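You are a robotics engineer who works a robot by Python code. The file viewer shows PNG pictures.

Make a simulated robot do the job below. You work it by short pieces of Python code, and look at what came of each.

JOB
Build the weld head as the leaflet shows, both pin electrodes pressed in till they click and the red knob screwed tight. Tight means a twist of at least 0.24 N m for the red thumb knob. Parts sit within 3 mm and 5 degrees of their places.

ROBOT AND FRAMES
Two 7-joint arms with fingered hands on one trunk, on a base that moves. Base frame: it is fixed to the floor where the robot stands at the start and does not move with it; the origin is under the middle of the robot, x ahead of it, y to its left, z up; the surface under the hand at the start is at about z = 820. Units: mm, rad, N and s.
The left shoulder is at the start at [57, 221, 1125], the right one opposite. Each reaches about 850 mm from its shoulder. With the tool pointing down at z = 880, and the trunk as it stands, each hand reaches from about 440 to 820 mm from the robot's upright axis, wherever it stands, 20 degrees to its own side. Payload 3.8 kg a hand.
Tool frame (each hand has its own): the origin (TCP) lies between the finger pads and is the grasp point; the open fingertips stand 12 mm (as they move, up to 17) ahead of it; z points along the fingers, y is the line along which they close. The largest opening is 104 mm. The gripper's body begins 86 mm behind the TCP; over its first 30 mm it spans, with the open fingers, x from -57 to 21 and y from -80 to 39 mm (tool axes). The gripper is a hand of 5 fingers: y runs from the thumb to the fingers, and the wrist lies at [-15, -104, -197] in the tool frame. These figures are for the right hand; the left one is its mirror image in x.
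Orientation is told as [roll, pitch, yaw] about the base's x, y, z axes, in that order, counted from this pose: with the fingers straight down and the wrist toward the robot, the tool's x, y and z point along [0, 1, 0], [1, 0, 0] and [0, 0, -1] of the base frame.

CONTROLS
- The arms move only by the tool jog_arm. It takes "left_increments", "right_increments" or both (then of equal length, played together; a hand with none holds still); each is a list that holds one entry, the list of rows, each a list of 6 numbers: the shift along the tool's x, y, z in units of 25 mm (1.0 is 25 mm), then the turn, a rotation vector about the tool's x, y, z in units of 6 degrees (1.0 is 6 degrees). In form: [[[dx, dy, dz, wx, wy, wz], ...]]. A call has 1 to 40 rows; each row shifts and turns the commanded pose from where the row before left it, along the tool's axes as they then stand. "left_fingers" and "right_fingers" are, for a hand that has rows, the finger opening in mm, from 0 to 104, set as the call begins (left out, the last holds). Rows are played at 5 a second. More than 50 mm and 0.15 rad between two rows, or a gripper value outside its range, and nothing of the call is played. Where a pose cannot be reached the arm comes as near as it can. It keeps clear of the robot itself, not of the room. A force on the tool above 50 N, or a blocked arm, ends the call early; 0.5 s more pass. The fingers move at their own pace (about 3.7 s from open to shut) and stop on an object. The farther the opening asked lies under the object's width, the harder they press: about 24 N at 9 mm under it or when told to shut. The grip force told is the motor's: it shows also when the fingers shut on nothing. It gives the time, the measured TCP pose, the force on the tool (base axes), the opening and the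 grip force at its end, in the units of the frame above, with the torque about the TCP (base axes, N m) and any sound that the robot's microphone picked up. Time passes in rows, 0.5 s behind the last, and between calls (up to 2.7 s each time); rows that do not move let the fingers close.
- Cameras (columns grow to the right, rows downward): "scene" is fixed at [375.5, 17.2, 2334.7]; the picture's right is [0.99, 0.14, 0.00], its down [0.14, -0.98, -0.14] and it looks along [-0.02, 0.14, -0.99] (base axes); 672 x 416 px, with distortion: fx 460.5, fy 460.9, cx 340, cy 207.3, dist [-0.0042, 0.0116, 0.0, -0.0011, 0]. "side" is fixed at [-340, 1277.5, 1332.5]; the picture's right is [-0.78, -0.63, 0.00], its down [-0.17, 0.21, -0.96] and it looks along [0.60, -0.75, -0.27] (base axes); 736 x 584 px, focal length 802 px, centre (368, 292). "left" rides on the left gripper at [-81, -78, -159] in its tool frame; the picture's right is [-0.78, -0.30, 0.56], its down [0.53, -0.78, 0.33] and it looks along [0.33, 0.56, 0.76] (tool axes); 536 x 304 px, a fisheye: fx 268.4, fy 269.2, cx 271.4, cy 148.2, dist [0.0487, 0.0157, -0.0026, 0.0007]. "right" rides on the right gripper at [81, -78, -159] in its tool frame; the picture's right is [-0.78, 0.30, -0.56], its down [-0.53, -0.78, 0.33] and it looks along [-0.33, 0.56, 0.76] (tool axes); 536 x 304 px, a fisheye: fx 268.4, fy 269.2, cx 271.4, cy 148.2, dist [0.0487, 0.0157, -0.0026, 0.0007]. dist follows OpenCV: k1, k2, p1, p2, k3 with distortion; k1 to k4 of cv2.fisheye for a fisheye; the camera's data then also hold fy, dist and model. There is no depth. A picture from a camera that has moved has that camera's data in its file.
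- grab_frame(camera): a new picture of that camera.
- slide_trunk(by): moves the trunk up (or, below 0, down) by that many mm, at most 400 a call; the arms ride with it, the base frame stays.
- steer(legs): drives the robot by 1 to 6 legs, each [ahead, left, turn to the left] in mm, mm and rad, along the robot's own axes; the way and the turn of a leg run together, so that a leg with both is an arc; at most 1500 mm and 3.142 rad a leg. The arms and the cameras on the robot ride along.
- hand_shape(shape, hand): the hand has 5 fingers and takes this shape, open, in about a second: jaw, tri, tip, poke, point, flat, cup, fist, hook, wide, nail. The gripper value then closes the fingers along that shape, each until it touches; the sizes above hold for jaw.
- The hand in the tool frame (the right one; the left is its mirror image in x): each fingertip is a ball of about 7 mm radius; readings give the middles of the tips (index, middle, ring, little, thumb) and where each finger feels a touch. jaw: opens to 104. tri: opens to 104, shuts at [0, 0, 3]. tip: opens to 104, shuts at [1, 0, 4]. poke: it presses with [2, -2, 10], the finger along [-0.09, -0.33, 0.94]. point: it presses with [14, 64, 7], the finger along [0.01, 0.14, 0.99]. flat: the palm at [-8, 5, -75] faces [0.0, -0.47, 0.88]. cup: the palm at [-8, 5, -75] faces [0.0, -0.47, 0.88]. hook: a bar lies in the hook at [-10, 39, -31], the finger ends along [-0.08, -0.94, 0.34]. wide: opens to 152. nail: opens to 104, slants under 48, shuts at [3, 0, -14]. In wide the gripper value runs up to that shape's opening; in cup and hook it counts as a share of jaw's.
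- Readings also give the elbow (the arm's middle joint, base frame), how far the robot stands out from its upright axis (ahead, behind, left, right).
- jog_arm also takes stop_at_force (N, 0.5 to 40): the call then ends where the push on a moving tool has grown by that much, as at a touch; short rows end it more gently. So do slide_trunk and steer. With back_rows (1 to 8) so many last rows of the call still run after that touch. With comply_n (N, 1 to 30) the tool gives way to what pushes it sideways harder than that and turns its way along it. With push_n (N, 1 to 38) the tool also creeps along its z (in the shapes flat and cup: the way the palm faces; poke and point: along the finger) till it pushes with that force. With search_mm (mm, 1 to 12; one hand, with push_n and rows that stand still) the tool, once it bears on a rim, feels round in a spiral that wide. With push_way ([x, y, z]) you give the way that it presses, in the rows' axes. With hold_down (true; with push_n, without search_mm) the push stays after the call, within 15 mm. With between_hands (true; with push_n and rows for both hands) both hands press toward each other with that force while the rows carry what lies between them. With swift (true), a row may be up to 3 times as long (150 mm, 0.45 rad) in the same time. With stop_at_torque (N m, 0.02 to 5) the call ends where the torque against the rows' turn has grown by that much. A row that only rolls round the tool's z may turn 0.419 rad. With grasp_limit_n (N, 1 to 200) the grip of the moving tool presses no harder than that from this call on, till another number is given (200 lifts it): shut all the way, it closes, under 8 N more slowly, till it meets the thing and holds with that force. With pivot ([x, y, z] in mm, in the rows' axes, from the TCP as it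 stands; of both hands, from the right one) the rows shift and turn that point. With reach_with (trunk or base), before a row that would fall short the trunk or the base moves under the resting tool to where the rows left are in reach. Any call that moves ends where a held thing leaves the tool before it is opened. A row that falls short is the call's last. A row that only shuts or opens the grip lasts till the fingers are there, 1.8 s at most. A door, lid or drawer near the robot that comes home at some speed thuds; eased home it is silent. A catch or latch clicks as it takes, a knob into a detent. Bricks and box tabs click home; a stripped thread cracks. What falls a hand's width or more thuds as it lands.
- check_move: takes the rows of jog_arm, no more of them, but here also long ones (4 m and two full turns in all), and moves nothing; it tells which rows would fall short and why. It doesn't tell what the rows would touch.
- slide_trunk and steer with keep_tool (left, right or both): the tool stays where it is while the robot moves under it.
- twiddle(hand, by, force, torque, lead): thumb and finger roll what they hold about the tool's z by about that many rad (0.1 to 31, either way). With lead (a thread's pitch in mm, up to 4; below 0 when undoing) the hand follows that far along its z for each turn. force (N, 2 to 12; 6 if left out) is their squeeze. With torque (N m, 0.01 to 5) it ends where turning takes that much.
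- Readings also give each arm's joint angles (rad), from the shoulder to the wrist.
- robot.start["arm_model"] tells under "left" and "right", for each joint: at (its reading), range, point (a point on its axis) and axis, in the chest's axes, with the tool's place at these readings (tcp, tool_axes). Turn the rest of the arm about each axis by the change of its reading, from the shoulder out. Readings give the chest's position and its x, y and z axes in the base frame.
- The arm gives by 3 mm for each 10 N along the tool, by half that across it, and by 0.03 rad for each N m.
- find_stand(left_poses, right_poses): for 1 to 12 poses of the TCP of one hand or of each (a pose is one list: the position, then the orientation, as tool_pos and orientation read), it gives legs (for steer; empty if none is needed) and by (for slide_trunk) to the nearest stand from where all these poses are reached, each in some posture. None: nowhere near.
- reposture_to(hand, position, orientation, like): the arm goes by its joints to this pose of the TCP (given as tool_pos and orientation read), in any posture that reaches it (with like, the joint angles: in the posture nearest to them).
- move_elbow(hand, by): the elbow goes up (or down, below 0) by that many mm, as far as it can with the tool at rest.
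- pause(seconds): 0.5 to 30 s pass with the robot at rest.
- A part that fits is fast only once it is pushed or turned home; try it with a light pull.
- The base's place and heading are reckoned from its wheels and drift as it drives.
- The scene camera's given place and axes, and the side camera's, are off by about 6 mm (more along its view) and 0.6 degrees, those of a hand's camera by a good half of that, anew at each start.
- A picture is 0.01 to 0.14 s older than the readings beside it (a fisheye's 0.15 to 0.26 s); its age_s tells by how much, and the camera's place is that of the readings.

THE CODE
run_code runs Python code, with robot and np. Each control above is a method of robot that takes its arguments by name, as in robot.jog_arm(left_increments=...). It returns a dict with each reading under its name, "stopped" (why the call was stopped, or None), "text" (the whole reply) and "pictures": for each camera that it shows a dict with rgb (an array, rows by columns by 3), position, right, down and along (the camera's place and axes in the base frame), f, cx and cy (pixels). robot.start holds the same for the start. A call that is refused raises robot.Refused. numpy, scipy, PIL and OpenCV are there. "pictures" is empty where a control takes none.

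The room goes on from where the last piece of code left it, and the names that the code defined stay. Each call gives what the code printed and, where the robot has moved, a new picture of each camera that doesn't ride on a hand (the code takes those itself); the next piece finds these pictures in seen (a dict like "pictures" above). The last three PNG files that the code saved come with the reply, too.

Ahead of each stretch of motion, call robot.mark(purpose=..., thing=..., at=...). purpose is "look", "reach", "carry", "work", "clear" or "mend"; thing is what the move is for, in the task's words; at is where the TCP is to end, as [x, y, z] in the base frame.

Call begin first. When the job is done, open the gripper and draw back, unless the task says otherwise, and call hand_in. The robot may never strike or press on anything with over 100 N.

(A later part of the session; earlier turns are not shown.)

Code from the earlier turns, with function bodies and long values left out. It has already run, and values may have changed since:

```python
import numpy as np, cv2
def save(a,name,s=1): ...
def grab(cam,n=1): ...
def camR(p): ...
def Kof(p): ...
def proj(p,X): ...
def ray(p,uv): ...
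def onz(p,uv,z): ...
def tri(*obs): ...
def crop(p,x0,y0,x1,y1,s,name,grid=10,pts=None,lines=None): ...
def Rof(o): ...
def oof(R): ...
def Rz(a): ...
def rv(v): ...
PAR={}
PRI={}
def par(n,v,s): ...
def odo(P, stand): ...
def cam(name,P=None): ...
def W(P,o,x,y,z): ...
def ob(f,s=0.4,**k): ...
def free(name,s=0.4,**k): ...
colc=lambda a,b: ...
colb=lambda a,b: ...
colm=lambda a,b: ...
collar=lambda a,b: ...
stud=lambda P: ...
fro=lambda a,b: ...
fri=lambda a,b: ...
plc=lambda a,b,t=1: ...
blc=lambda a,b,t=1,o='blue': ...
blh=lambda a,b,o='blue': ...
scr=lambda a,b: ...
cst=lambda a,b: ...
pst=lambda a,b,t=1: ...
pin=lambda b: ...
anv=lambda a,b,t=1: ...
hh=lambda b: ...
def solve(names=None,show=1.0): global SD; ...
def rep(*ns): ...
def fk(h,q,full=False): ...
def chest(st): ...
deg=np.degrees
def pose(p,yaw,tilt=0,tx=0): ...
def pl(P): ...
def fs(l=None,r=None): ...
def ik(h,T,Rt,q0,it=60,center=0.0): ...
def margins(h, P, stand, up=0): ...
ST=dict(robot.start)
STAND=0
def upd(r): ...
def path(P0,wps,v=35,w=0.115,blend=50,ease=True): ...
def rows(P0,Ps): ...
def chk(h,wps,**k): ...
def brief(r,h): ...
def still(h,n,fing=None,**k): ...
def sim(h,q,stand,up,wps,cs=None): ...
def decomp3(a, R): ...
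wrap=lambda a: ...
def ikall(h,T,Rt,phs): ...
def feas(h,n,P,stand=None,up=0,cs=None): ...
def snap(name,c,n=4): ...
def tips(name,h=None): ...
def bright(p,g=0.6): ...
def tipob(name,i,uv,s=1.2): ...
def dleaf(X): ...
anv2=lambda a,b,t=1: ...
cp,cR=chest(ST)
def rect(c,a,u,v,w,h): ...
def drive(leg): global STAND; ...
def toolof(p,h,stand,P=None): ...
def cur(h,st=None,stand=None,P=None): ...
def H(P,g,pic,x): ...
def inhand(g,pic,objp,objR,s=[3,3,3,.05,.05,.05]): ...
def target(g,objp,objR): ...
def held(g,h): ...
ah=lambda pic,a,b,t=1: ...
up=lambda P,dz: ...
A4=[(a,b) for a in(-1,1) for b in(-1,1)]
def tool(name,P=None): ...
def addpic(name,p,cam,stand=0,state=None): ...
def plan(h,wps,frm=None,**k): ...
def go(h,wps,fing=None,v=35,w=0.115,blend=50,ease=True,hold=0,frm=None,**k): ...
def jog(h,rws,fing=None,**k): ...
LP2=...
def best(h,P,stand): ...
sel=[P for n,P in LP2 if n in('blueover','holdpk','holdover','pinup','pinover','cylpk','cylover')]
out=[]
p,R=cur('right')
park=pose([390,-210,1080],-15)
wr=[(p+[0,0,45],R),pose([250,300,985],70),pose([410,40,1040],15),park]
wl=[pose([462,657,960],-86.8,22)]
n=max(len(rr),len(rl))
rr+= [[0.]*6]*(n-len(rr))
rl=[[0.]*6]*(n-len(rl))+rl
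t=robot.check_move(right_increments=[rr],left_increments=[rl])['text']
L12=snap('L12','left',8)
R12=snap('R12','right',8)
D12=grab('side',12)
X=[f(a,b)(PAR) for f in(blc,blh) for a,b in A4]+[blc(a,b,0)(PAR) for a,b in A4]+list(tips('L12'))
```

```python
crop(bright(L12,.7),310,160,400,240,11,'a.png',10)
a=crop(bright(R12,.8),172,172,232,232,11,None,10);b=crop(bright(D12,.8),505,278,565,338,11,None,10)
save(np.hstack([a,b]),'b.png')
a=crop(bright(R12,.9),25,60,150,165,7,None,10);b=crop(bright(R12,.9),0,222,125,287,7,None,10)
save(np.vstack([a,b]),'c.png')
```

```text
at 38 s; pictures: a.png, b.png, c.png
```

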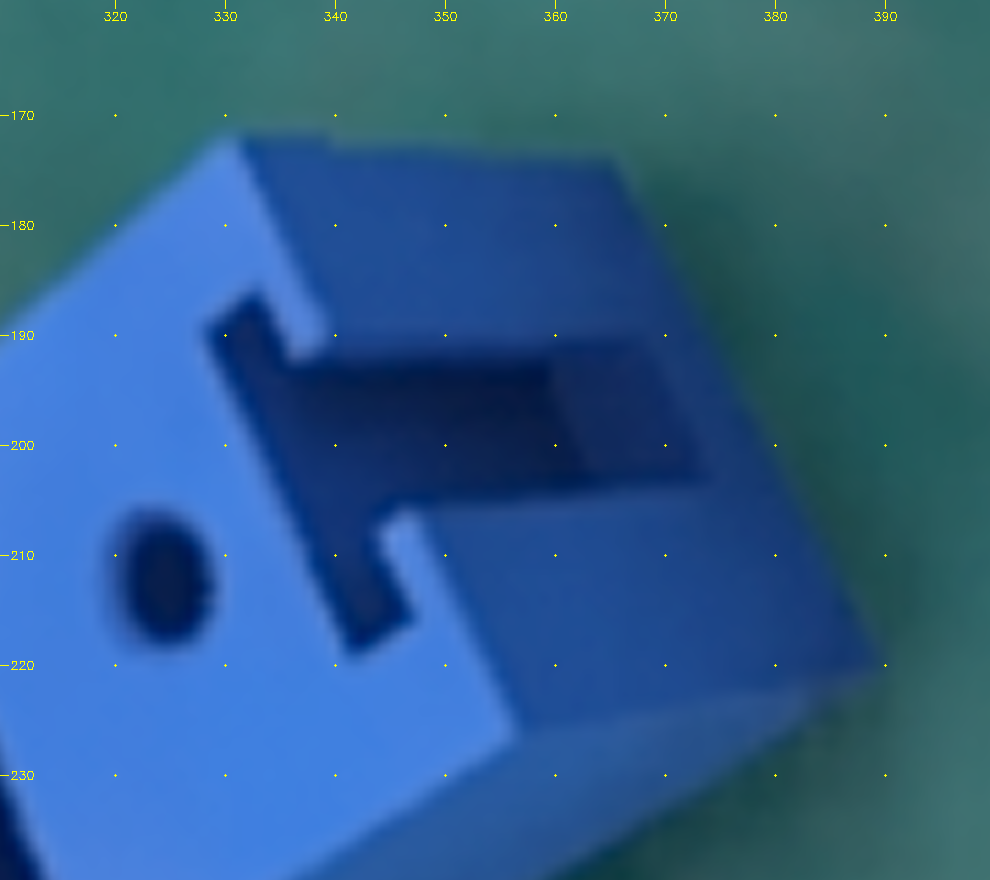

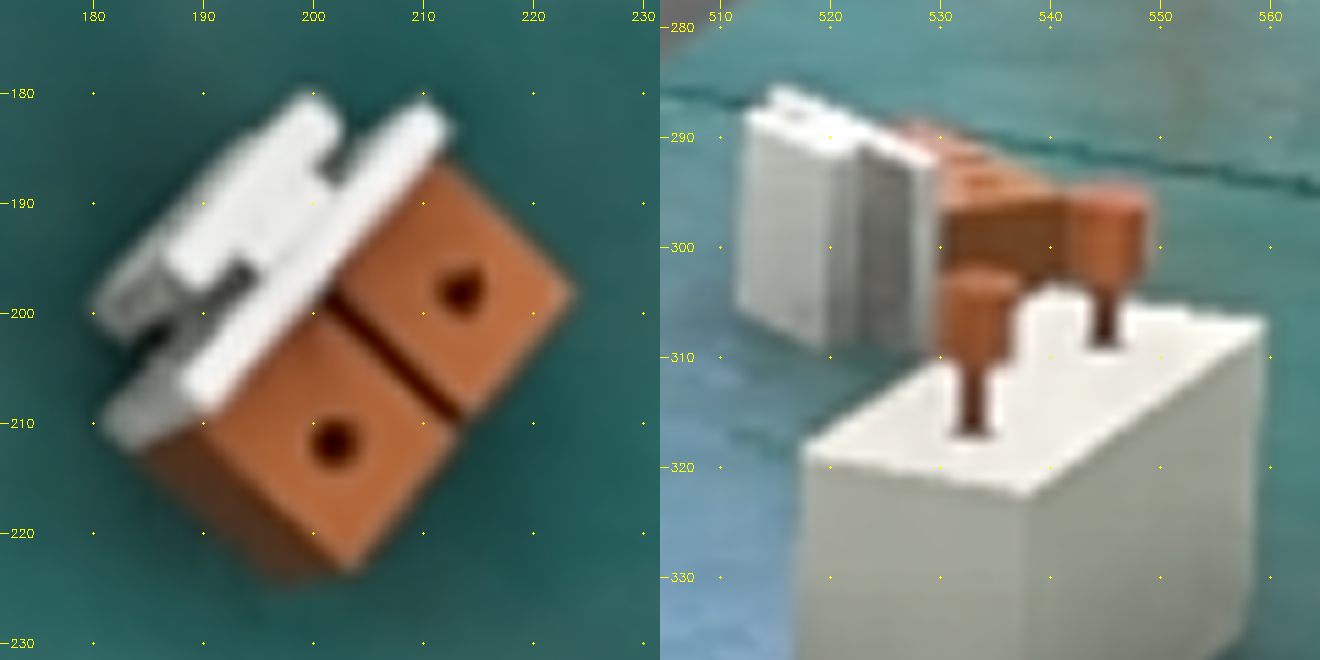

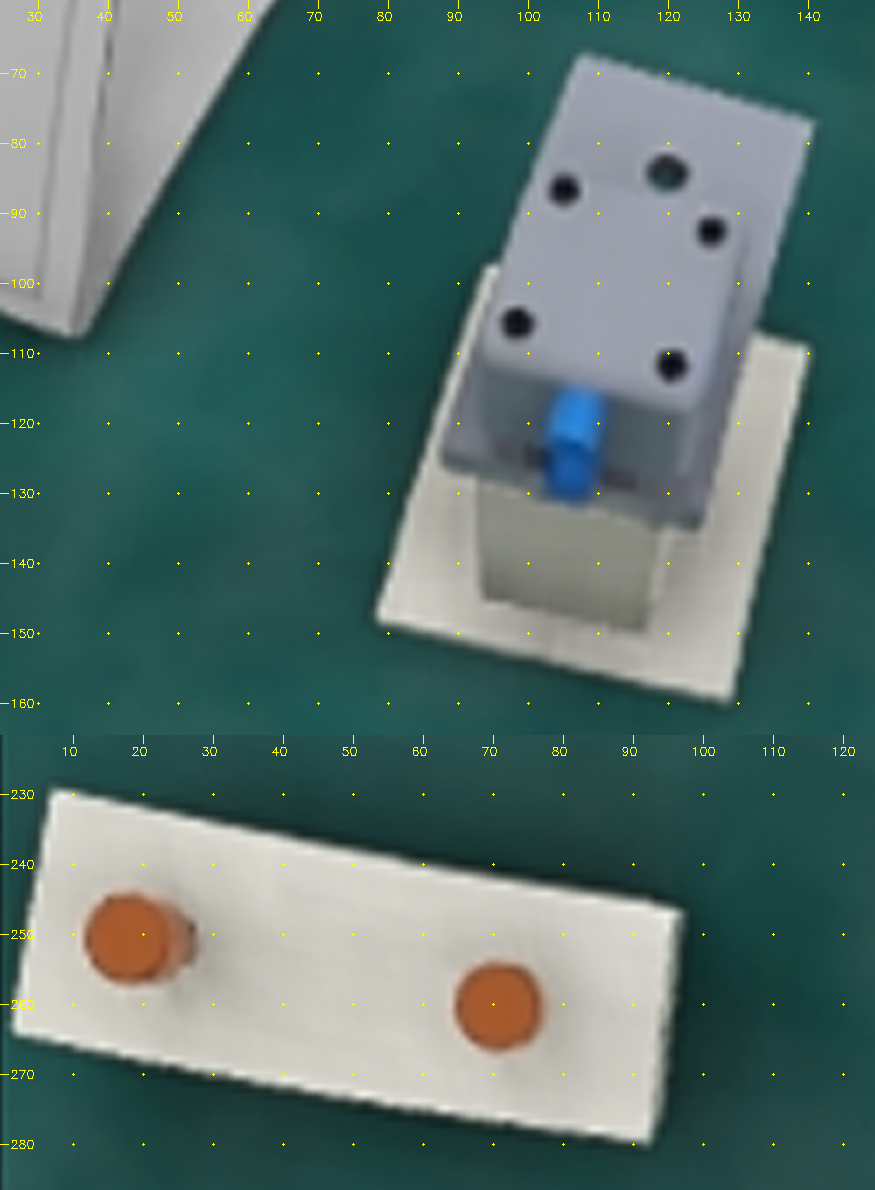

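```python
par('slot',[-62,-69,16,8.5,12],5)
par('hp',[13,19,28,45],8); par('ht',[24,31,15,8],6)
def BL(P,k,a=0,b=0,t=1):
    d=P['blued'];s=P['slot']
    return {'c':[d[0 if a>0 else 1],b*d[2],t*d[3]],'h':[a*d[4],b*d[4],t*d[3]],'r':[d[5],0,d[3]],'sb':[s[0],b*s[2],d[3]],'sl':[s[1],b*s[2],d[3]],'ni':[s[1],b*s[3],d[3]],'no':[d[1],b*s[3],d[3]],'nf':[d[1],b*s[3],s[4]]}[k]
def HL(P,k,b=0,t=1):
    d=P['holdd'];p=P['hp'];T=P['ht']
    return {'hole':[0,b*d[0],t*d[1]],'cf':[d[3],b*d[2],t*d[1]],'cb':[p[0],b*d[2],t*d[1]],'p0':[p[0],b*p[2],t*p[3]],'p1':[p[1],b*p[2],t*p[3]],'t0':[T[0],b*T[2],t*p[3]],'t1':[T[1],b*T[2],t*p[3]],'n0':[p[1],b*T[3],t*p[3]],'n1':[T[0],b*T[3],t*p[3]]}[k]
bw=lambda *a,**k:(lambda P:W(P,'blue',*BL(P,*a,**k)))
hw=lambda *a,**k:(lambda P:W(P,'hold',*HL(P,*a,**k)))
ob(bw('c',-1,-1),L12=(330.7,171.2));ob(bw('c',-1,1),L12=(357,226.7));ob(bw('c',1,-1),L12=(273.7,220.6));ob(bw('c',-1,-1,0),L12=(365.3,174.2));ob(bw('c',-1,1,0),L12=(390.2,220.3))
ob(bw('h',1,-1),L12=(280.5,224.2));ob(bw('h',-1,-1),L12=(300.9,207.7));ob(bw('h',-1,1),L12=(314.8,242.3));ob(bw('r'),L12=(324.1,212.1))
ob(bw('sb',0,-1),L12=(327.8,189.3));ob(bw('sb',0,1),L12=(341.5,219.7));ob(bw('sl',0,-1),L12=(333.1,185.6));ob(bw('sl',0,1),L12=(347.5,216))
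ob(bw('ni',0,-1),L12=(336,192.7));ob(bw('ni',0,1),L12=(343.7,207.7));ob(bw('no',0,-1),.6,L12=(339.6,190.3));ob(bw('no',0,1),L12=(347.2,205.4));ob(bw('nf',0,1),.6,L12=(374,203.3),D0=(192.5,447));ob(bw('nf',0,-1),.6,L12=(367.5,190),D0=(201,442.7))
free('lf_bl',.7,L12=(301.8,102));ob(plc(1,1,0),1,L12=(376.5,40))
tipob('L12',0,(260,144.8));tipob('L12',1,(244.3,154.5))
ob(hw('hole',1),R12=(202,211.7));ob(hw('hole',-1),R12=(213.4,198.1));ob(hw('cf',1),R12=(203.3,224));ob(hw('cf',-1),R12=(224.2,198));ob(hw('cf',1,0),.8,R12=(196.5,225.5));ob(hw('cb',-1),R12=(211.3,185.7));ob(hw('cb',1),R12=(189.5,210.3),D12=(530,296.7))
ob(hw('p0',1),R12=(190.7,209.4),D12=(530.3,292.2));ob(hw('p1',1),R12=(188,206.6),D12=(527.7,292.6));ob(hw('p0',-1),R12=(213,183));ob(hw('p1',-1),R12=(210.2,180.2),D12=(514,286));ob(hw('p1',1,0),.7,R12=(180.3,210));ob(hw('p0',1,0),.7,R12=(183.2,212.8))
ob(hw('t1',-1),R12=(200,179.8),D12=(512,288));ob(hw('t0',-1),R12=(203,183.2));ob(hw('t1',1),R12=(186,194.8),D12=(520.3,292));ob(hw('t0',1),R12=(189.5,198.3));ob(hw('t1',1,0),.7,R12=(179.3,199.3),D12=(519.5,309.6));ob(hw('t1',-1,0),.7,D12=(511.3,305.3));ob(hw('n1',1),.7,R12=(193,194.3));ob(hw('n1',-1),.7,R12=(199.8,186.8))
ob(scr(1,1),R12=(105.1,86.6));ob(scr(1,-1),R12=(126.1,92.5));ob(scr(-1,1),R12=(98.4,105.7));ob(scr(-1,-1),R12=(120.5,111.6))
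ob(lambda P:W(P,'cyl',P['cyld'][2],0,P['cyld'][3]),R12=(119.8,84.2))
ob(lambda P:W(P,'cyl',P['cyld'][4],P['cyld'][5],P['cyld'][3]),R12=(107.3,67));ob(lambda P:W(P,'cyl',P['cyld'][4],-P['cyld'][5],P['cyld'][3]),R12=(141,76.9))
ob(cst(-1,1),R12=(78,148.3));ob(cst(-1,-1),R12=(129.2,160.1));ob(cst(1,-1),R12=(140.5,108.9));free('lf_br',.7,R12=(36.3,108.2))
ob(pst(1,1),R12=(6.8,229.1),D12=(517.3,318.4));ob(pst(-1,1),R12=(1.2,264.2));ob(pst(1,-1),R12=(96.6,246.4));ob(pst(-1,-1),R12=(92.3,280.2));ob(pin(1),R12=(17.9,250.5));ob(pin(-1),R12=(70.8,260.3))
solve(show=1.3); rep('c_right','c_left','zt','odo1','base','blue','blued','slot','hold','holdd','hp','ht','cyl','cyld','pst','pstd','pind','n_L12','n_R12')
```

```text
chi2 306.9 n 668
  res D0 [444.8 468. ] [-0.1  1.4]
  res R1 [275.2 144. ] [-1.  -1.2]
  res R1 [246.5 252.5] [-0.1  1.8]
  res R8 [261. 253.] [1.3 0.3]
c_right [-0.969  1.473 -6.767  0.003 -0.001 -0.002] +- [0.557 0.605 0.837 0.002 0.002 0.002]
c_left [ 4.918 -1.337 -1.19   0.    -0.003 -0.001] +- [0.619 0.597 0.919 0.002 0.002 0.002]
zt [819.579] +- [0.787]
odo1 [-1.422  3.607 -0.   ] +- [0.893 1.009 0.002]
base [324.148 432.843   0.097] +- [0.795 0.718 0.002]
blue [534.786 660.021   0.056] +- [1.071 0.891 0.003]
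blued [ 29.77  -74.379  29.464  59.473  19.85  -46.352] +- [0.364 0.309 0.141 0.36  0.131 0.383]
slot [-62.245 -69.755  16.348   8.095  12.796] +- [0.429 0.371 0.202 0.184 0.591]
hold [ 428.008 -240.179    1.048] +- [0.947 1.029 0.006]
holdd [ 14.644  29.603  27.42  -13.47 ] +- [0.413 0.852 0.293 0.528]
hp [16.302 22.877 27.767 39.35 ] +- [0.487 0.539 0.297 0.702]
ht [28.5   35.352 16.409  8.134] +- [0.549 0.534 0.299 0.789]
cyl [500.38  -64.436   0.095] +- [0.794 0.785 0.005]
cyld [ 14.009 110.016  46.055  73.712  68.427  26.285 -24.453] +- [0.138 0.624 0.537 0.688 0.467 0.303 1.222]
pst [307.227 -43.496   0.098] +- [0.774 0.774 0.003]
pstd [20.298 55.574 56.079] +- [0.174 0.216 0.617]
pind [29.825 82.613] +- [0.253 0.676]
n_L12 [ 0.218 -0.021  0.002  0.001  0.001  0.   ] +- [0.58  0.609 0.607 0.002 0.002 0.002]
n_R12 [ 0.071  0.269  0.288 -0.     0.     0.   ] +- [0.608 0.643 0.597 0.002 0.002 0.002]
at 38 s; pictures: none, as the robot has not moved
```

```python
Pb=pose(W(PAR,'blue',-34,0,59.5-15),deg(PAR['blue'][2])-90,22)
robot.mark(purpose='reach',thing='blue slide',at=Pb[0].tolist())
r=go('left',[(Pb[0]+[-4,0,35],Pb[1]),Pb],frm=tool('L12'),fing=76,v=22,blend=20)
L13=snap('L13','left',6)
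X=[bw(k,a,b,t)(PAR) for k in('c','h') for a,b in A4 for t in(0,1) if k=='c' or t]+[bw(k,0,b)(PAR) for k in('sb','sl') for b in(-1,1)]+list(tips('L13'))
crop(bright(L13,.8),190,115,380,275,6,'a.png',10,proj(cam('L13'),X))
```

```text
t 39.4 stop: None | world [499.6 657.9 866.3] [22.24, -0.3, -86.79]
    left_wrist_force: [0.6, -0.2, -0.2]
    left_wrist_torque: [-0.02, 0.01, -0.02]
    left_grip_width: 77.0
    left_gripper_force: 0.0
    left_shape: jaw
    left_fingertips: [[-6.3, 45.1, 3.1], [11.3, 45.5, 3.4], [26.8, 46.2, -0.3], [42.6, 47.3, -13.7], [0.3, -44.8, 2.6]]
    left_joint angles: [0.691, 0.719, -0.192, 0.899, 1.417, -1.426, -2.007]
    left_elbow: [125.7, 639.7, 1077.6]
    left joints allow a turn about the tool's z of: [1.222, -5.236]
    robot x, y, heading: [-51.3, 225.9, 0.005]
    chest position: [-68.4, 229.0, 1242.6]
at 39 s; pictures: scene, side, a.png
```

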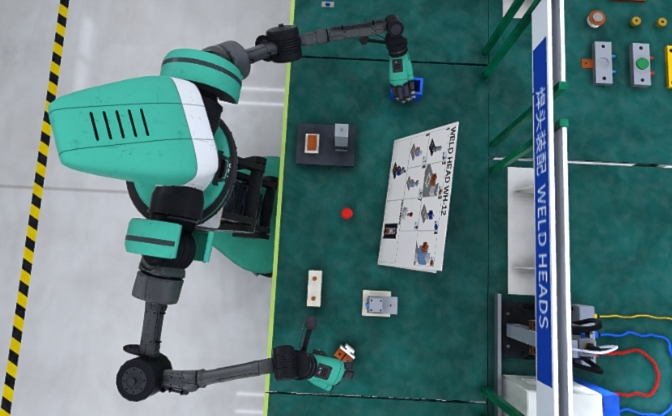

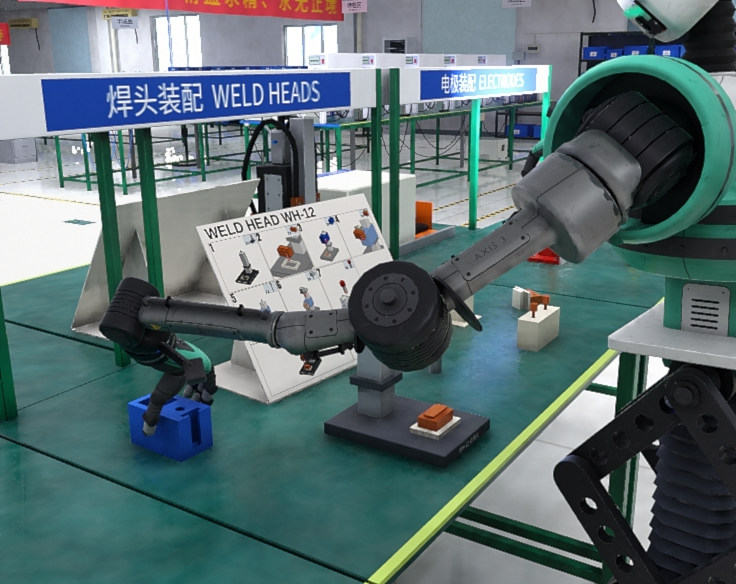

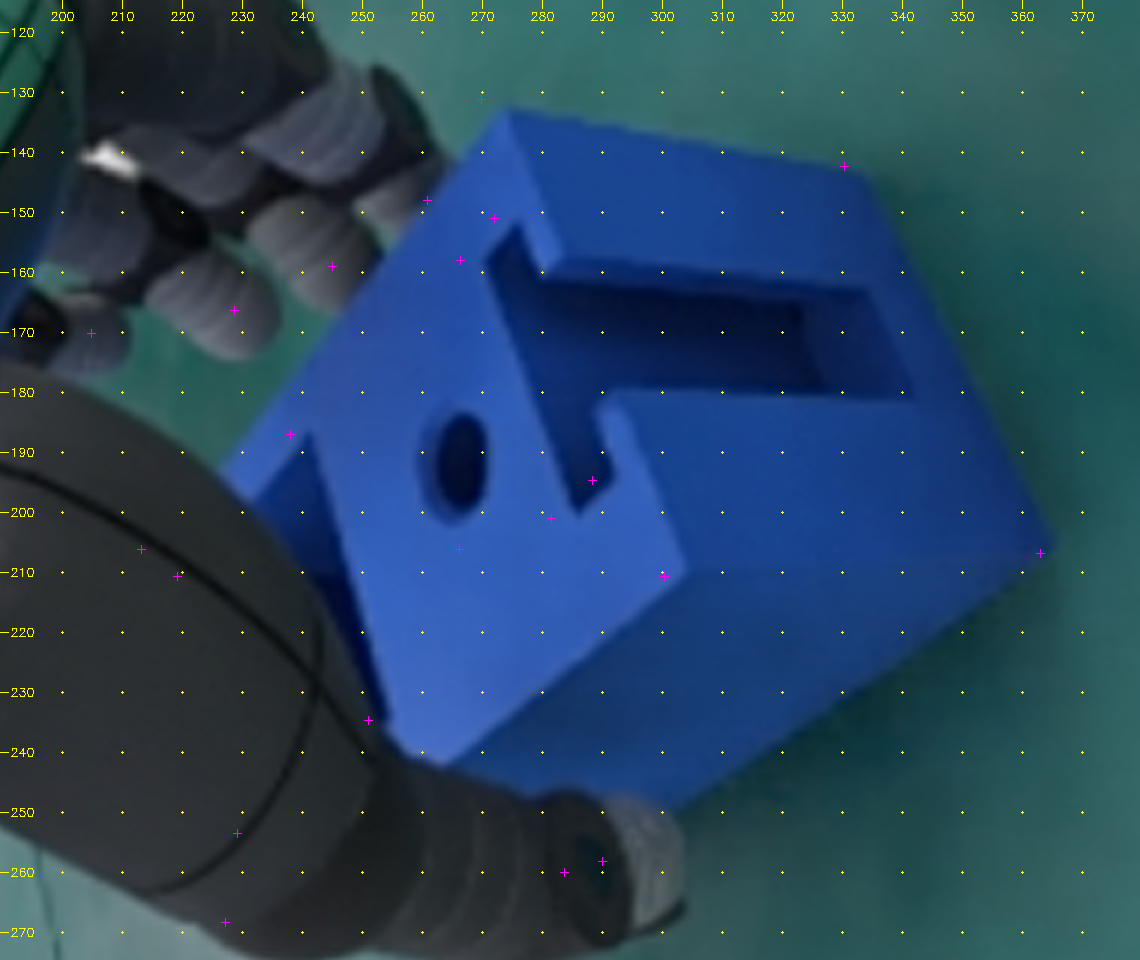

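```python
for n in('R1','R3','R8','L12','R12'): PRI['n_'+n]=(np.zeros(6),np.array([1.4]*3+[.003]*3))
r=still('left',3,fing=46)
L14=snap('L14','left',8);D14=grab('side',8);addpic('D14',D14,'side',STAND,dict(ST))
X=[bw(k,a,b,t)(PAR) for k in('c','h') for a,b in A4 for t in(0,1) if k=='c' or t]+[bw(k,0,b)(PAR) for k in('sb','sl') for b in(-1,1)]+list(tips('L14'))
crop(bright(L14,.7),215,120,375,260,8,'a.png',10,proj(cam('L14'),X))
crop(bright(D14,.7),115,375,230,475,8,'b.png',10,proj(cam('D14'),X))
```

```text
t 41.1 stop: None | world [499.4 657.5 866.2] [22.24, -0.2, -86.91]
    left_wrist_force: [0.2, -0.2, 0.4]
    left_mean force: [-0.19, -0.21, 0.16]
    left_wrist_torque: [-0.01, 0.0, -0.05]
    left_grip_width: 50.0
    left_gripper_force: 10.4
    left_shape: jaw
    left_fingertips: [[-6.4, 33.0, 4.1], [11.0, 32.1, 3.8], [27.5, 34.2, 0.1], [42.7, 27.4, -11.6], [-0.5, -35.9, 3.3]]
    left_touch: [[-6.8, 28.0, 4.1], [11.5, 27.7, 4.4], [28.7, 28.2, 0.4], -, [0.0, -30.2, 3.5]]
    left_joint angles: [0.691, 0.719, -0.194, 0.901, 1.417, -1.426, -2.007]
    left_elbow: [125.7, 639.7, 1077.6]
    left joints allow a turn about the tool's z of: [1.222, -5.236]
    robot x, y, heading: [-51.3, 225.9, 0.005]
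    chest position: [-68.5, 229.0, 1242.6]
at 41 s; pictures: scene, side, a.png, b.png
```

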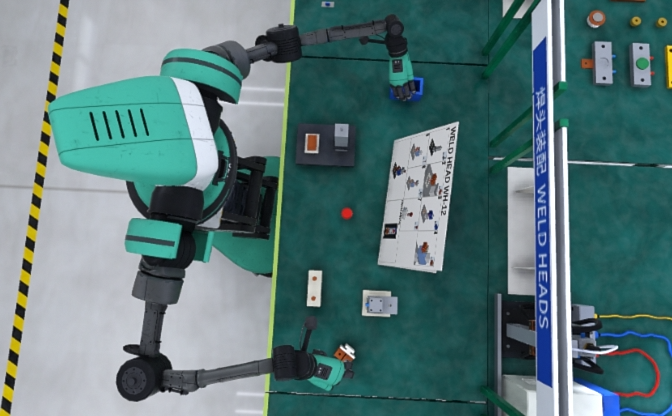

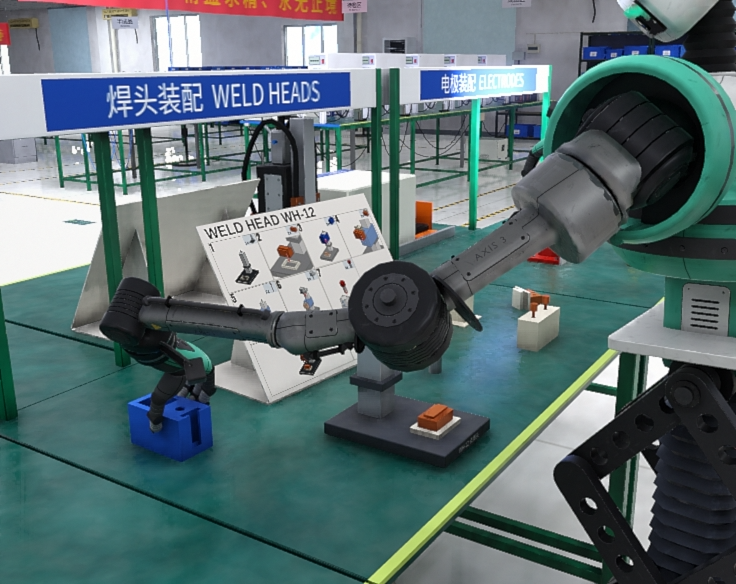

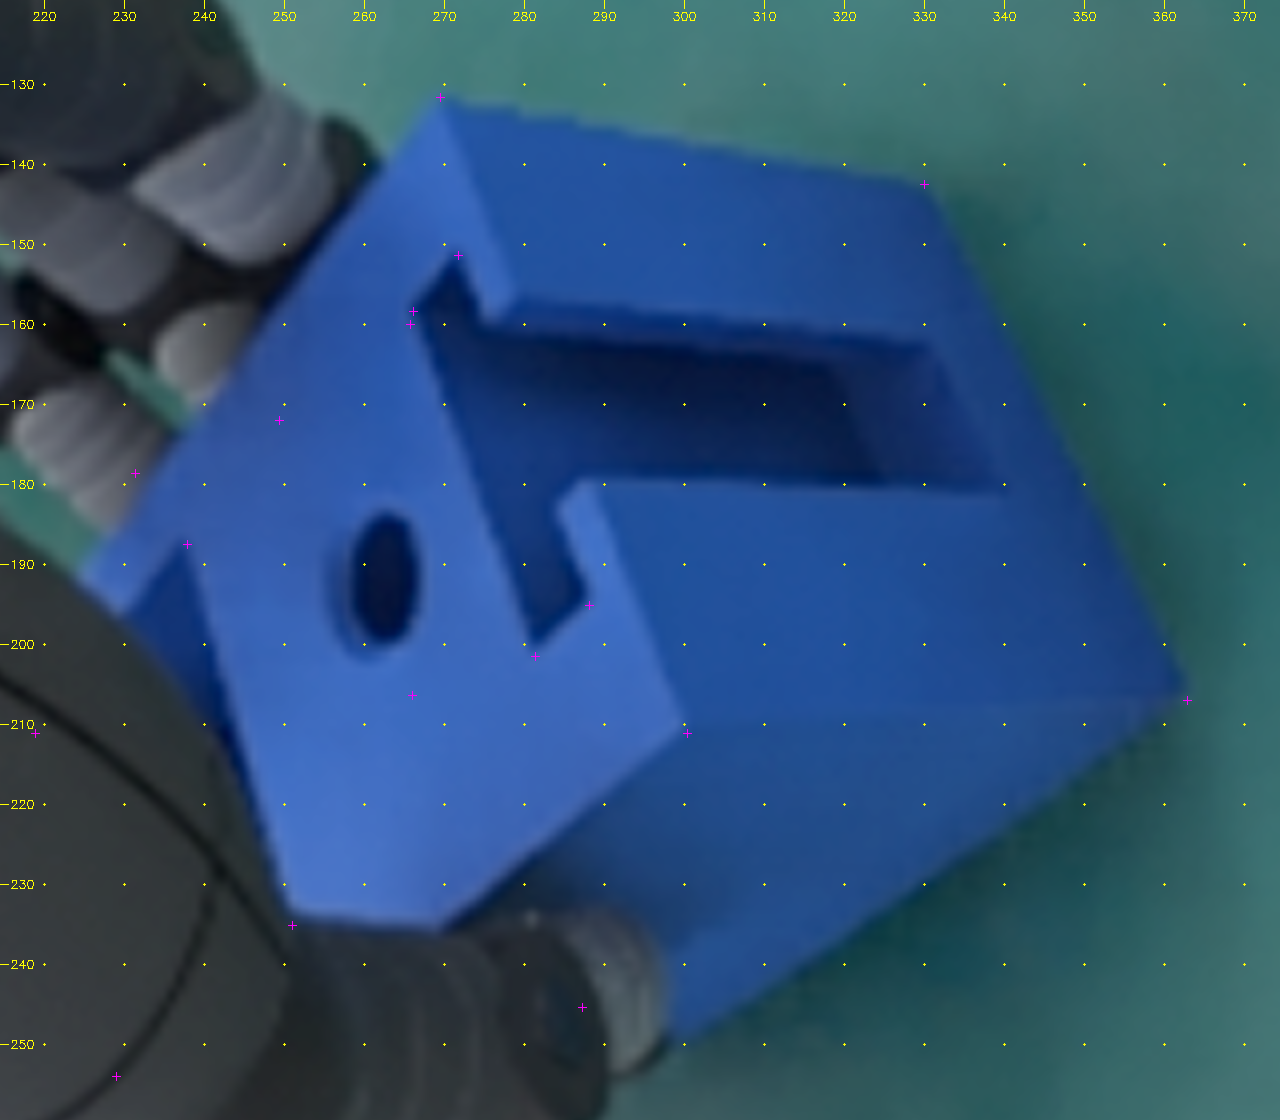

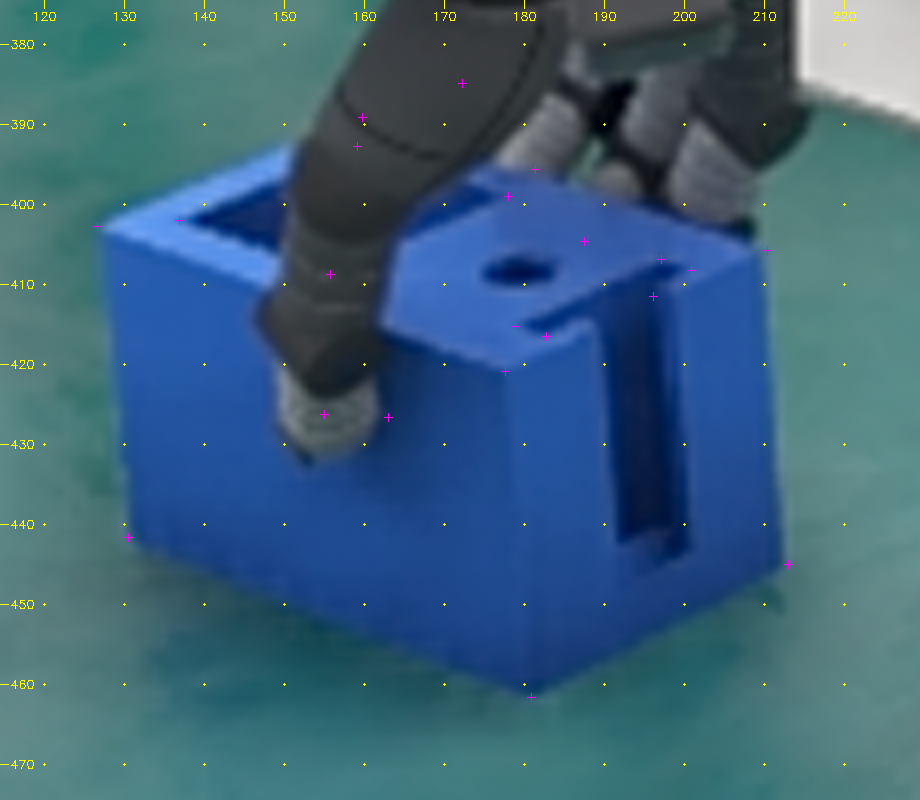

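```python
ob(bw('c',-1,-1),L14=(269.3,131.6));ob(bw('c',-1,1),L14=(300.2,210.3));ob(bw('c',-1,-1,0),L14=(330,142.5));ob(bw('c',-1,1,0),L14=(363.4,206.3));ob(bw('h',-1,-1),L14=(237.7,186.7))
ob(bw('sb',0,-1),L14=(265.8,158));ob(bw('sb',0,1),L14=(281.4,201.2));ob(bw('sl',0,-1),L14=(271.7,151.2));ob(bw('sl',0,1),L14=(288.4,194.5));ob(bw('no',0,1),L14=(287.5,179.1));ob(bw('ni',0,1),L14=(283.8,183));ob(bw('no',0,-1),L14=(278.9,156.6));ob(bw('ni',0,-1),L14=(275.2,160.8));ob(bw('nf',0,1),.6,L14=(340.3,181.2));ob(bw('nf',0,-1),.6,L14=(331,162.3))
inhand('g_blue','L14',W(PAR,'blue',0,0,0),Rz(PAR['blue'][2]),[3,3,3,.05,.05,.05])
B2=np.array([-65,-10,-.04]); b1=np.array([-52.5,232.5,.005])
def viaB2(P):
    # where a pose wanted at the next stand lies for the robot as it stands now
    R=Rz(b1[2]-B2[2]); return R@(P[0]-[B2[0],B2[1],0])+[b1[0],b1[1],0],R@P[1]
yb=deg(PAR['base'][2])
Pc=viaB2(pose([270,490,1100],yb-90,22));print(Pc[0])
p,R=cur('left')
chk('left',[(p+[0,0,50],R),Pc,viaB2(pose([290,430,1090],yb-90,22)),viaB2(pose([290,430,942],yb-90,22))],v=40)
robot.mark(purpose='carry',thing='blue slide',at=[290,430,944])
r=go('left',[(p+[0,0,50],R),Pc],v=28,blend=35,hold=1)
L15=snap('L15','left',8)
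bh=lambda pic,*a,**k:(lambda P:H(P,'g_blue',pic,BL(P,*a,**k)))
X=[bh('L15',k,a,b,t)(PAR) for k in('c','h') for a,b in A4 for t in(0,1) if k=='c' or t]+[bh('L15',k,0,b)(PAR) for k in('sb','sl') for b in(-1,1)]
crop(bright(L15,.7),215,120,375,260,7,'a.png',10,proj(cam('L15'),X))
```

```text
[ 259.7  747.1 1100. ]
17 rows: every row is in reach
left fingertips at the last pose, as now bent (base frame): [[284.0, 652.0, 936.0], [299.0, 654.0, 942.0], [314.0, 655.0, 952.0], [322.0, 662.0, 969.0], [279.0, 720.0, 939.0]]
t 44.7 stop: None | world [ 260.7  748.7 1097.3] [22.27, -0.47, -82.08]
    left_wrist_force: [0.4, -0.8, -6.1]
    left_wrist_torque: [0.0, 0.01, -0.02]
    left_grip_width: 50.6
    left_gripper_force: 12.4
    left_shape: jaw
    left_fingertips: [[-7.3, 33.0, 3.5], [10.2, 32.5, 4.7], [27.6, 32.8, 0.4], [42.7, 27.4, -11.6], [-0.5, -35.9, 3.3]]
    left_touch: [[-6.8, 27.5, 4.4], [10.3, 27.4, 4.2], [26.7, 27.9, -0.1], -, [0.2, -30.0, 2.9]]
    left_joint angles: [-0.403, 1.042, 1.065, 1.733, 1.866, -1.826, -1.609]
    left_elbow: [-73.7, 715.8, 1123.6]
    left joints allow a turn about the tool's z of: [1.047, -2.967]
    robot x, y, heading: [-51.3, 225.9, 0.005]
    chest position: [-68.6, 230.2, 1243.1]
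at 45 s; pictures: scene, side, a.png
```

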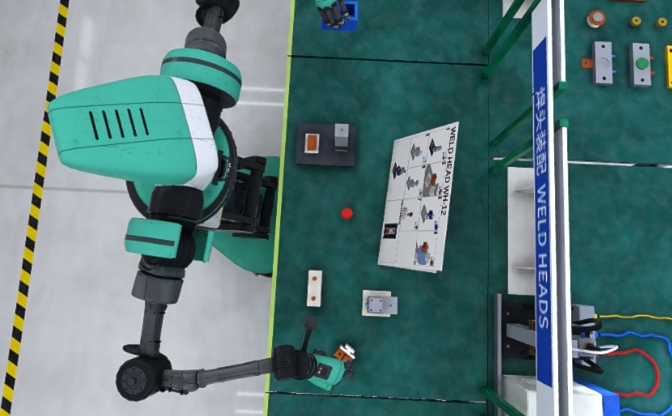

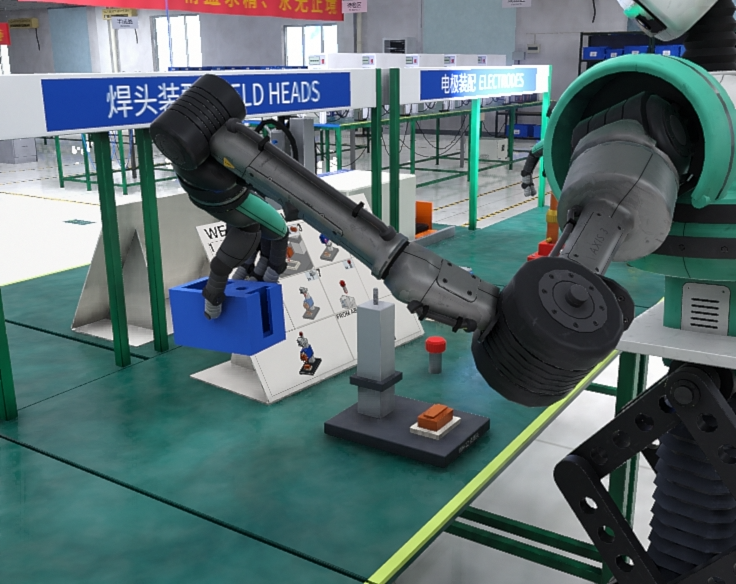

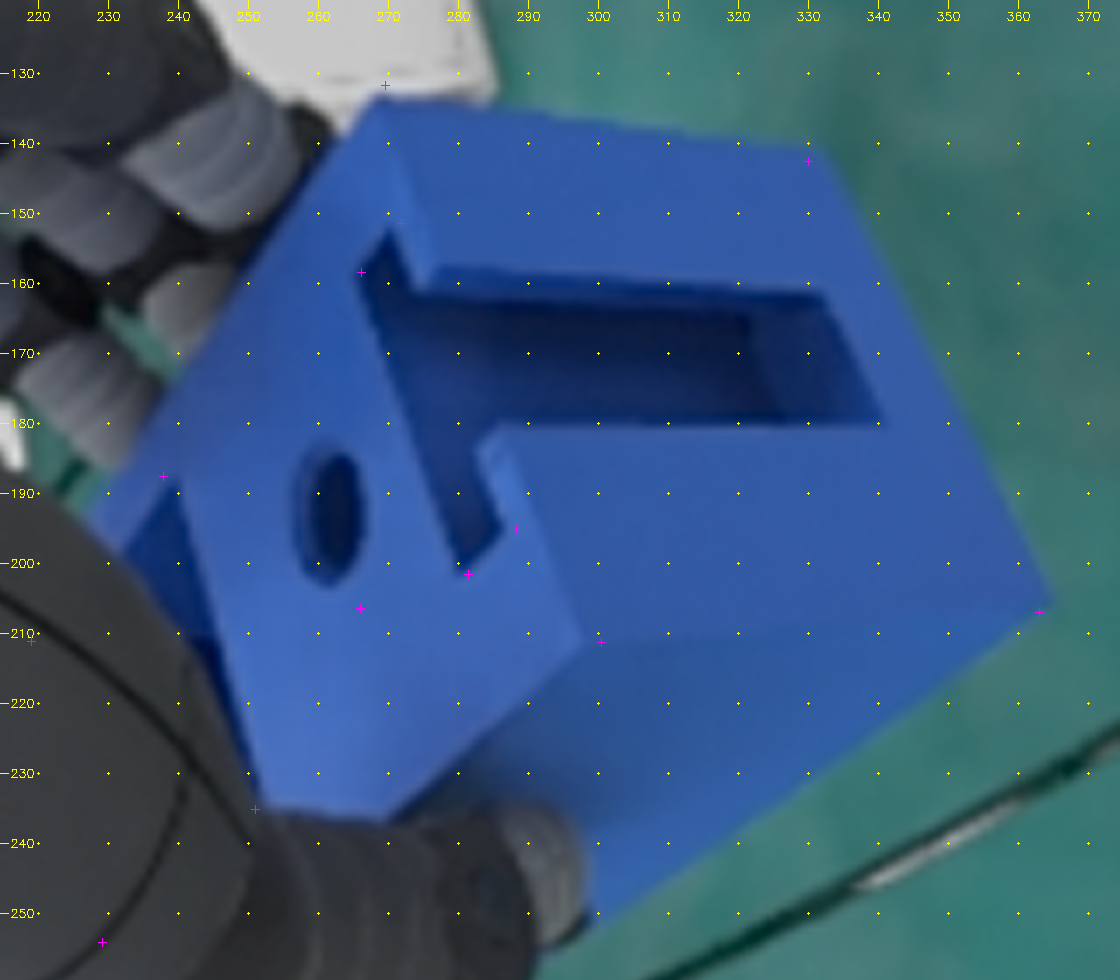

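```python
leg=Rz(-(b1[2]+B2[2])/2)@np.r_[B2[:2]-b1[:2],0];print(leg)
r=drive([float(leg[0]),float(leg[1]),float(B2[2]-b1[2])])
r=still('left',2,fing=40)
L16=snap('L16','left',8);R16=snap('R16','right',8);D16=grab('side',12);addpic('D16',D16,'side',STAND,dict(ST));S16=grab('scene',8);addpic('S16',S16,'scene',STAND,dict(ST))
def blue_pts(f): return [f(k,a,b,t)(PAR) for k in('c','h') for a,b in A4 for t in(0,1) if k=='c' or t]+[f(k,0,b)(PAR) for k in('sb','sl') for b in(-1,1)]
X=blue_pts(lambda *a:bh('L16',*a))+[f(a,b)(PAR) for f in(fro,plc,colc,collar) for a,b in A4]+[stud(PAR)]
crop(bright(L16,.7),0,0,536,304,3,'a.png',20,proj(cam('L16'),X))
crop(bright(D16,.7),290,200,430,330,7,'b.png',10,proj(cam('D16'),X))
crop(bright(R16,.8),0,0,536,304,2,'c.png',20)
```

```text
[  -8.3 -242.7    0. ]
None [-64.4, -10.2, -0.032] [-80.6, -10.1, 1244.4]
t 48.8 stop: None | world [ 265.1  497.3 1098.2] [21.94, -0.07, -84.07]
    left_wrist_force: [0.1, 0.3, -5.7]
    left_mean force: [0.1, 0.01, -6.11]
    left_wrist_torque: [-0.03, 0.03, -0.01]
    left_grip_width: 47.1
    left_gripper_force: 19.4
    left_shape: jaw
    left_fingertips: [[-5.2, 32.7, 3.4], [11.3, 32.2, 3.6], [27.6, 32.8, 0.4], [42.7, 27.4, -11.6], [-0.9, -35.0, 3.3]]
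    left_touch: [[-6.0, 27.4, 3.4], [10.8, 28.3, 4.0], [27.3, 27.0, -0.5], -, [-1.2, -30.0, 3.1]]
    left_joint angles: [-0.403, 1.044, 1.065, 1.738, 1.862, -1.827, -1.604]
    left_elbow: [-66.0, 475.6, 1121.9]
    left joints allow a turn about the tool's z of: [1.222, -2.967]
    robot x, y, heading: [-64.3, -10.0, -0.032]
    chest position: [-80.4, -9.9, 1244.4]
at 49 s; pictures: scene, side, a.png, b.png, c.png
```

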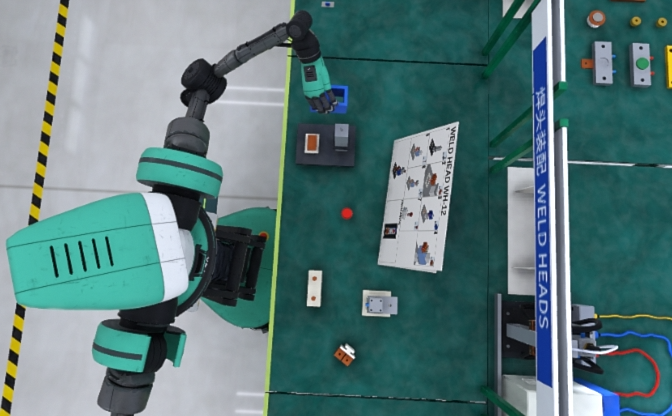

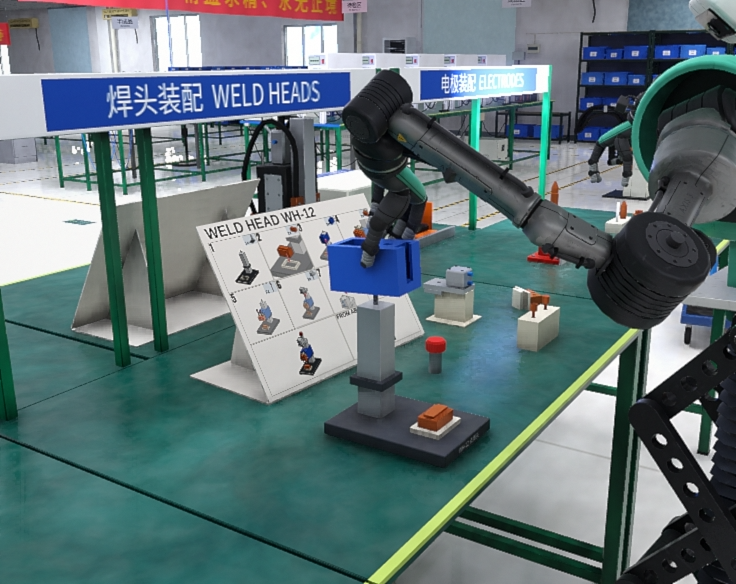

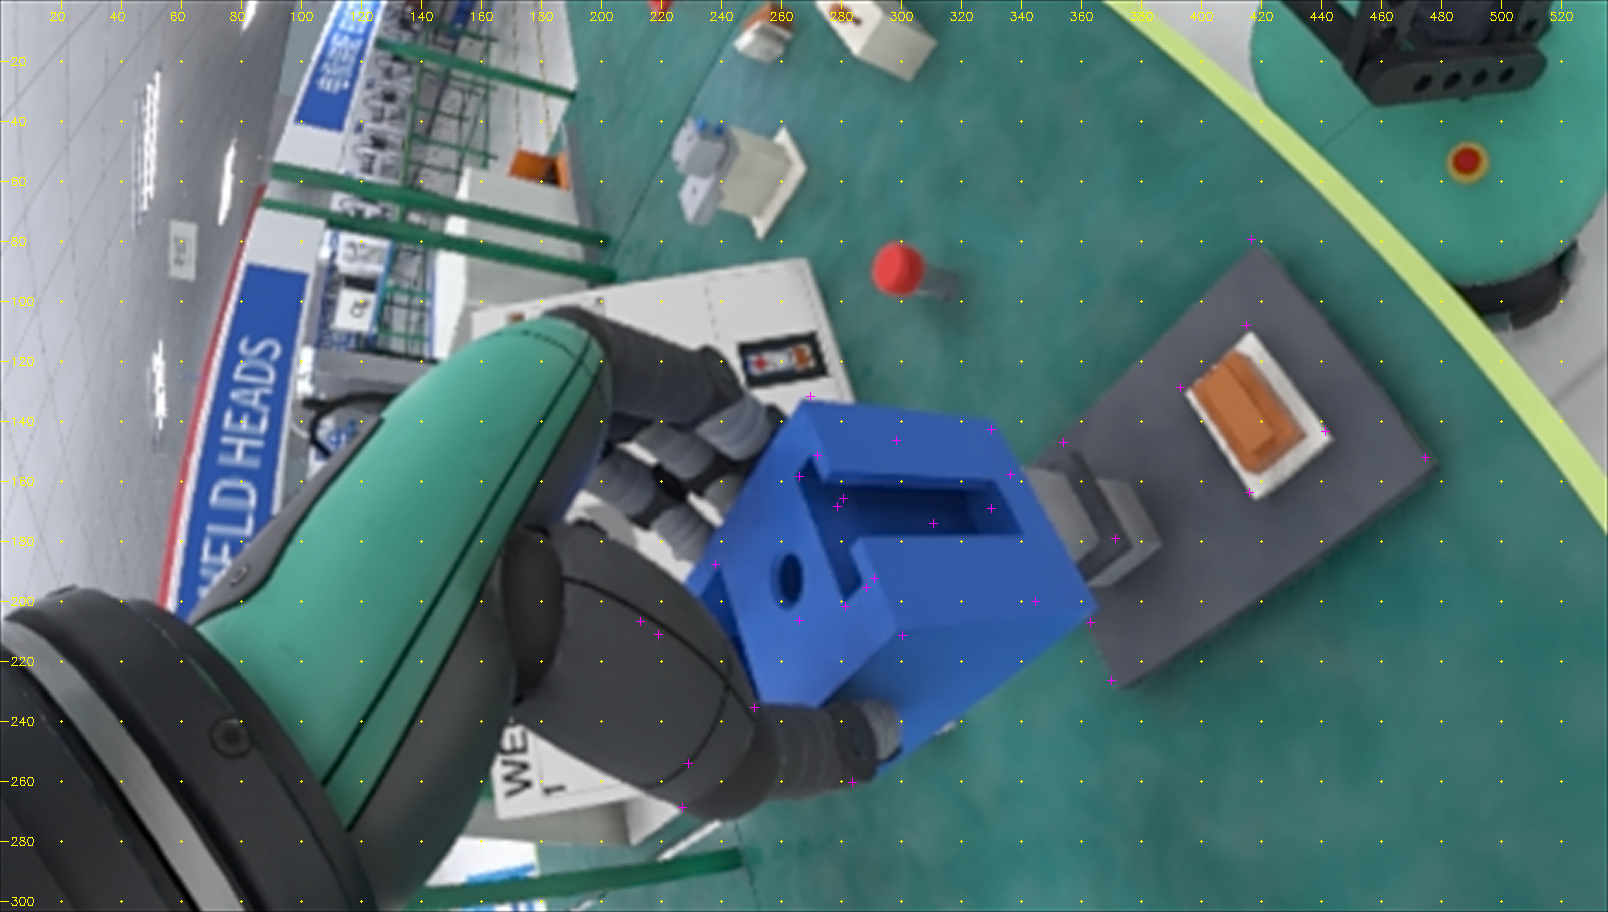

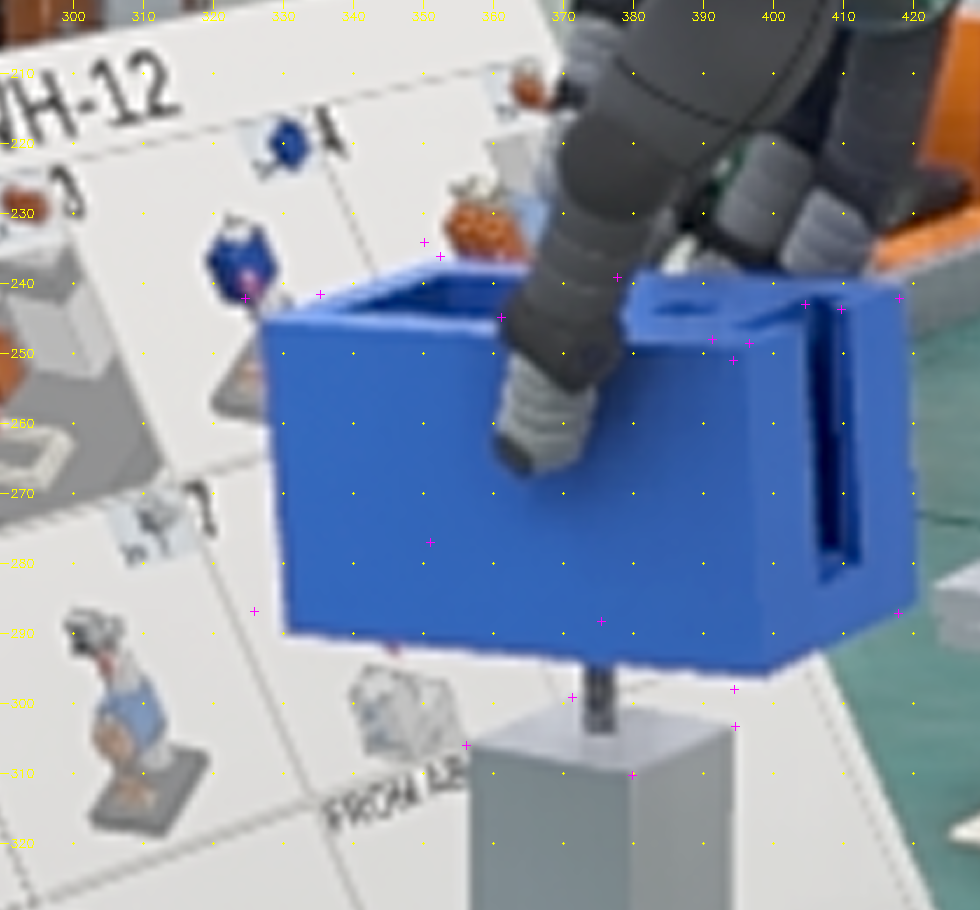

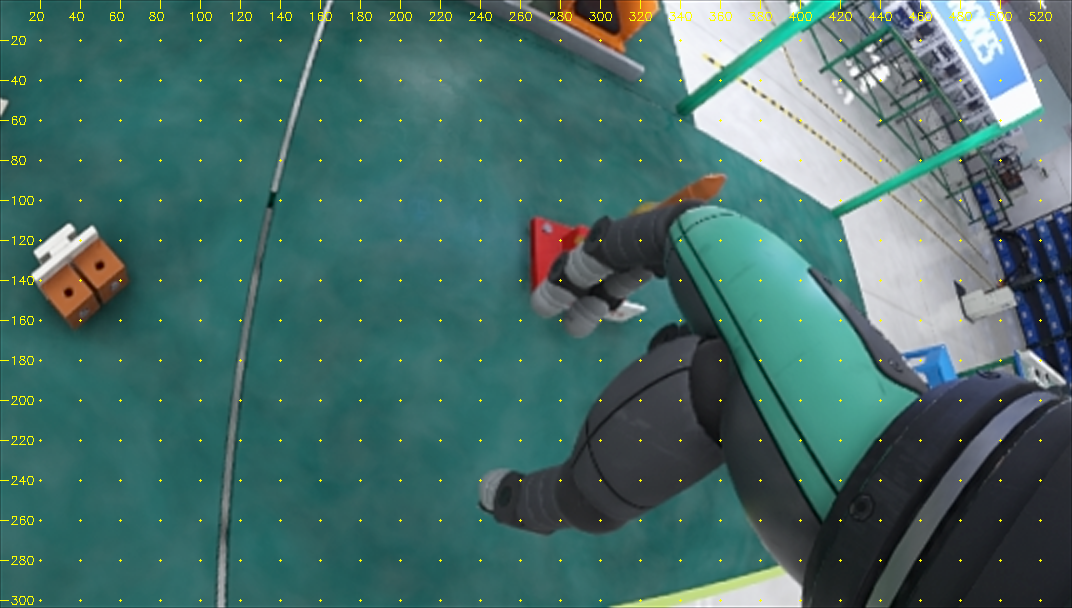

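```python
crop(bright(L16,.7),225,120,395,235,8,'a.png',10)
crop(bright(L16,.7),345,70,490,240,7,'b.png',10)
a=crop(bright(R16,.8),8,105,72,169,9,None,10);b=crop(bright(S16,.8),296,70,360,134,9,None,10);c=crop(bright(L16,.8),215,0,343,110,9,None,10)
save(np.vstack([np.hstack([a,b]),c]),'c.png')
```

```text
at 49 s; pictures: a.png, b.png, c.png
```

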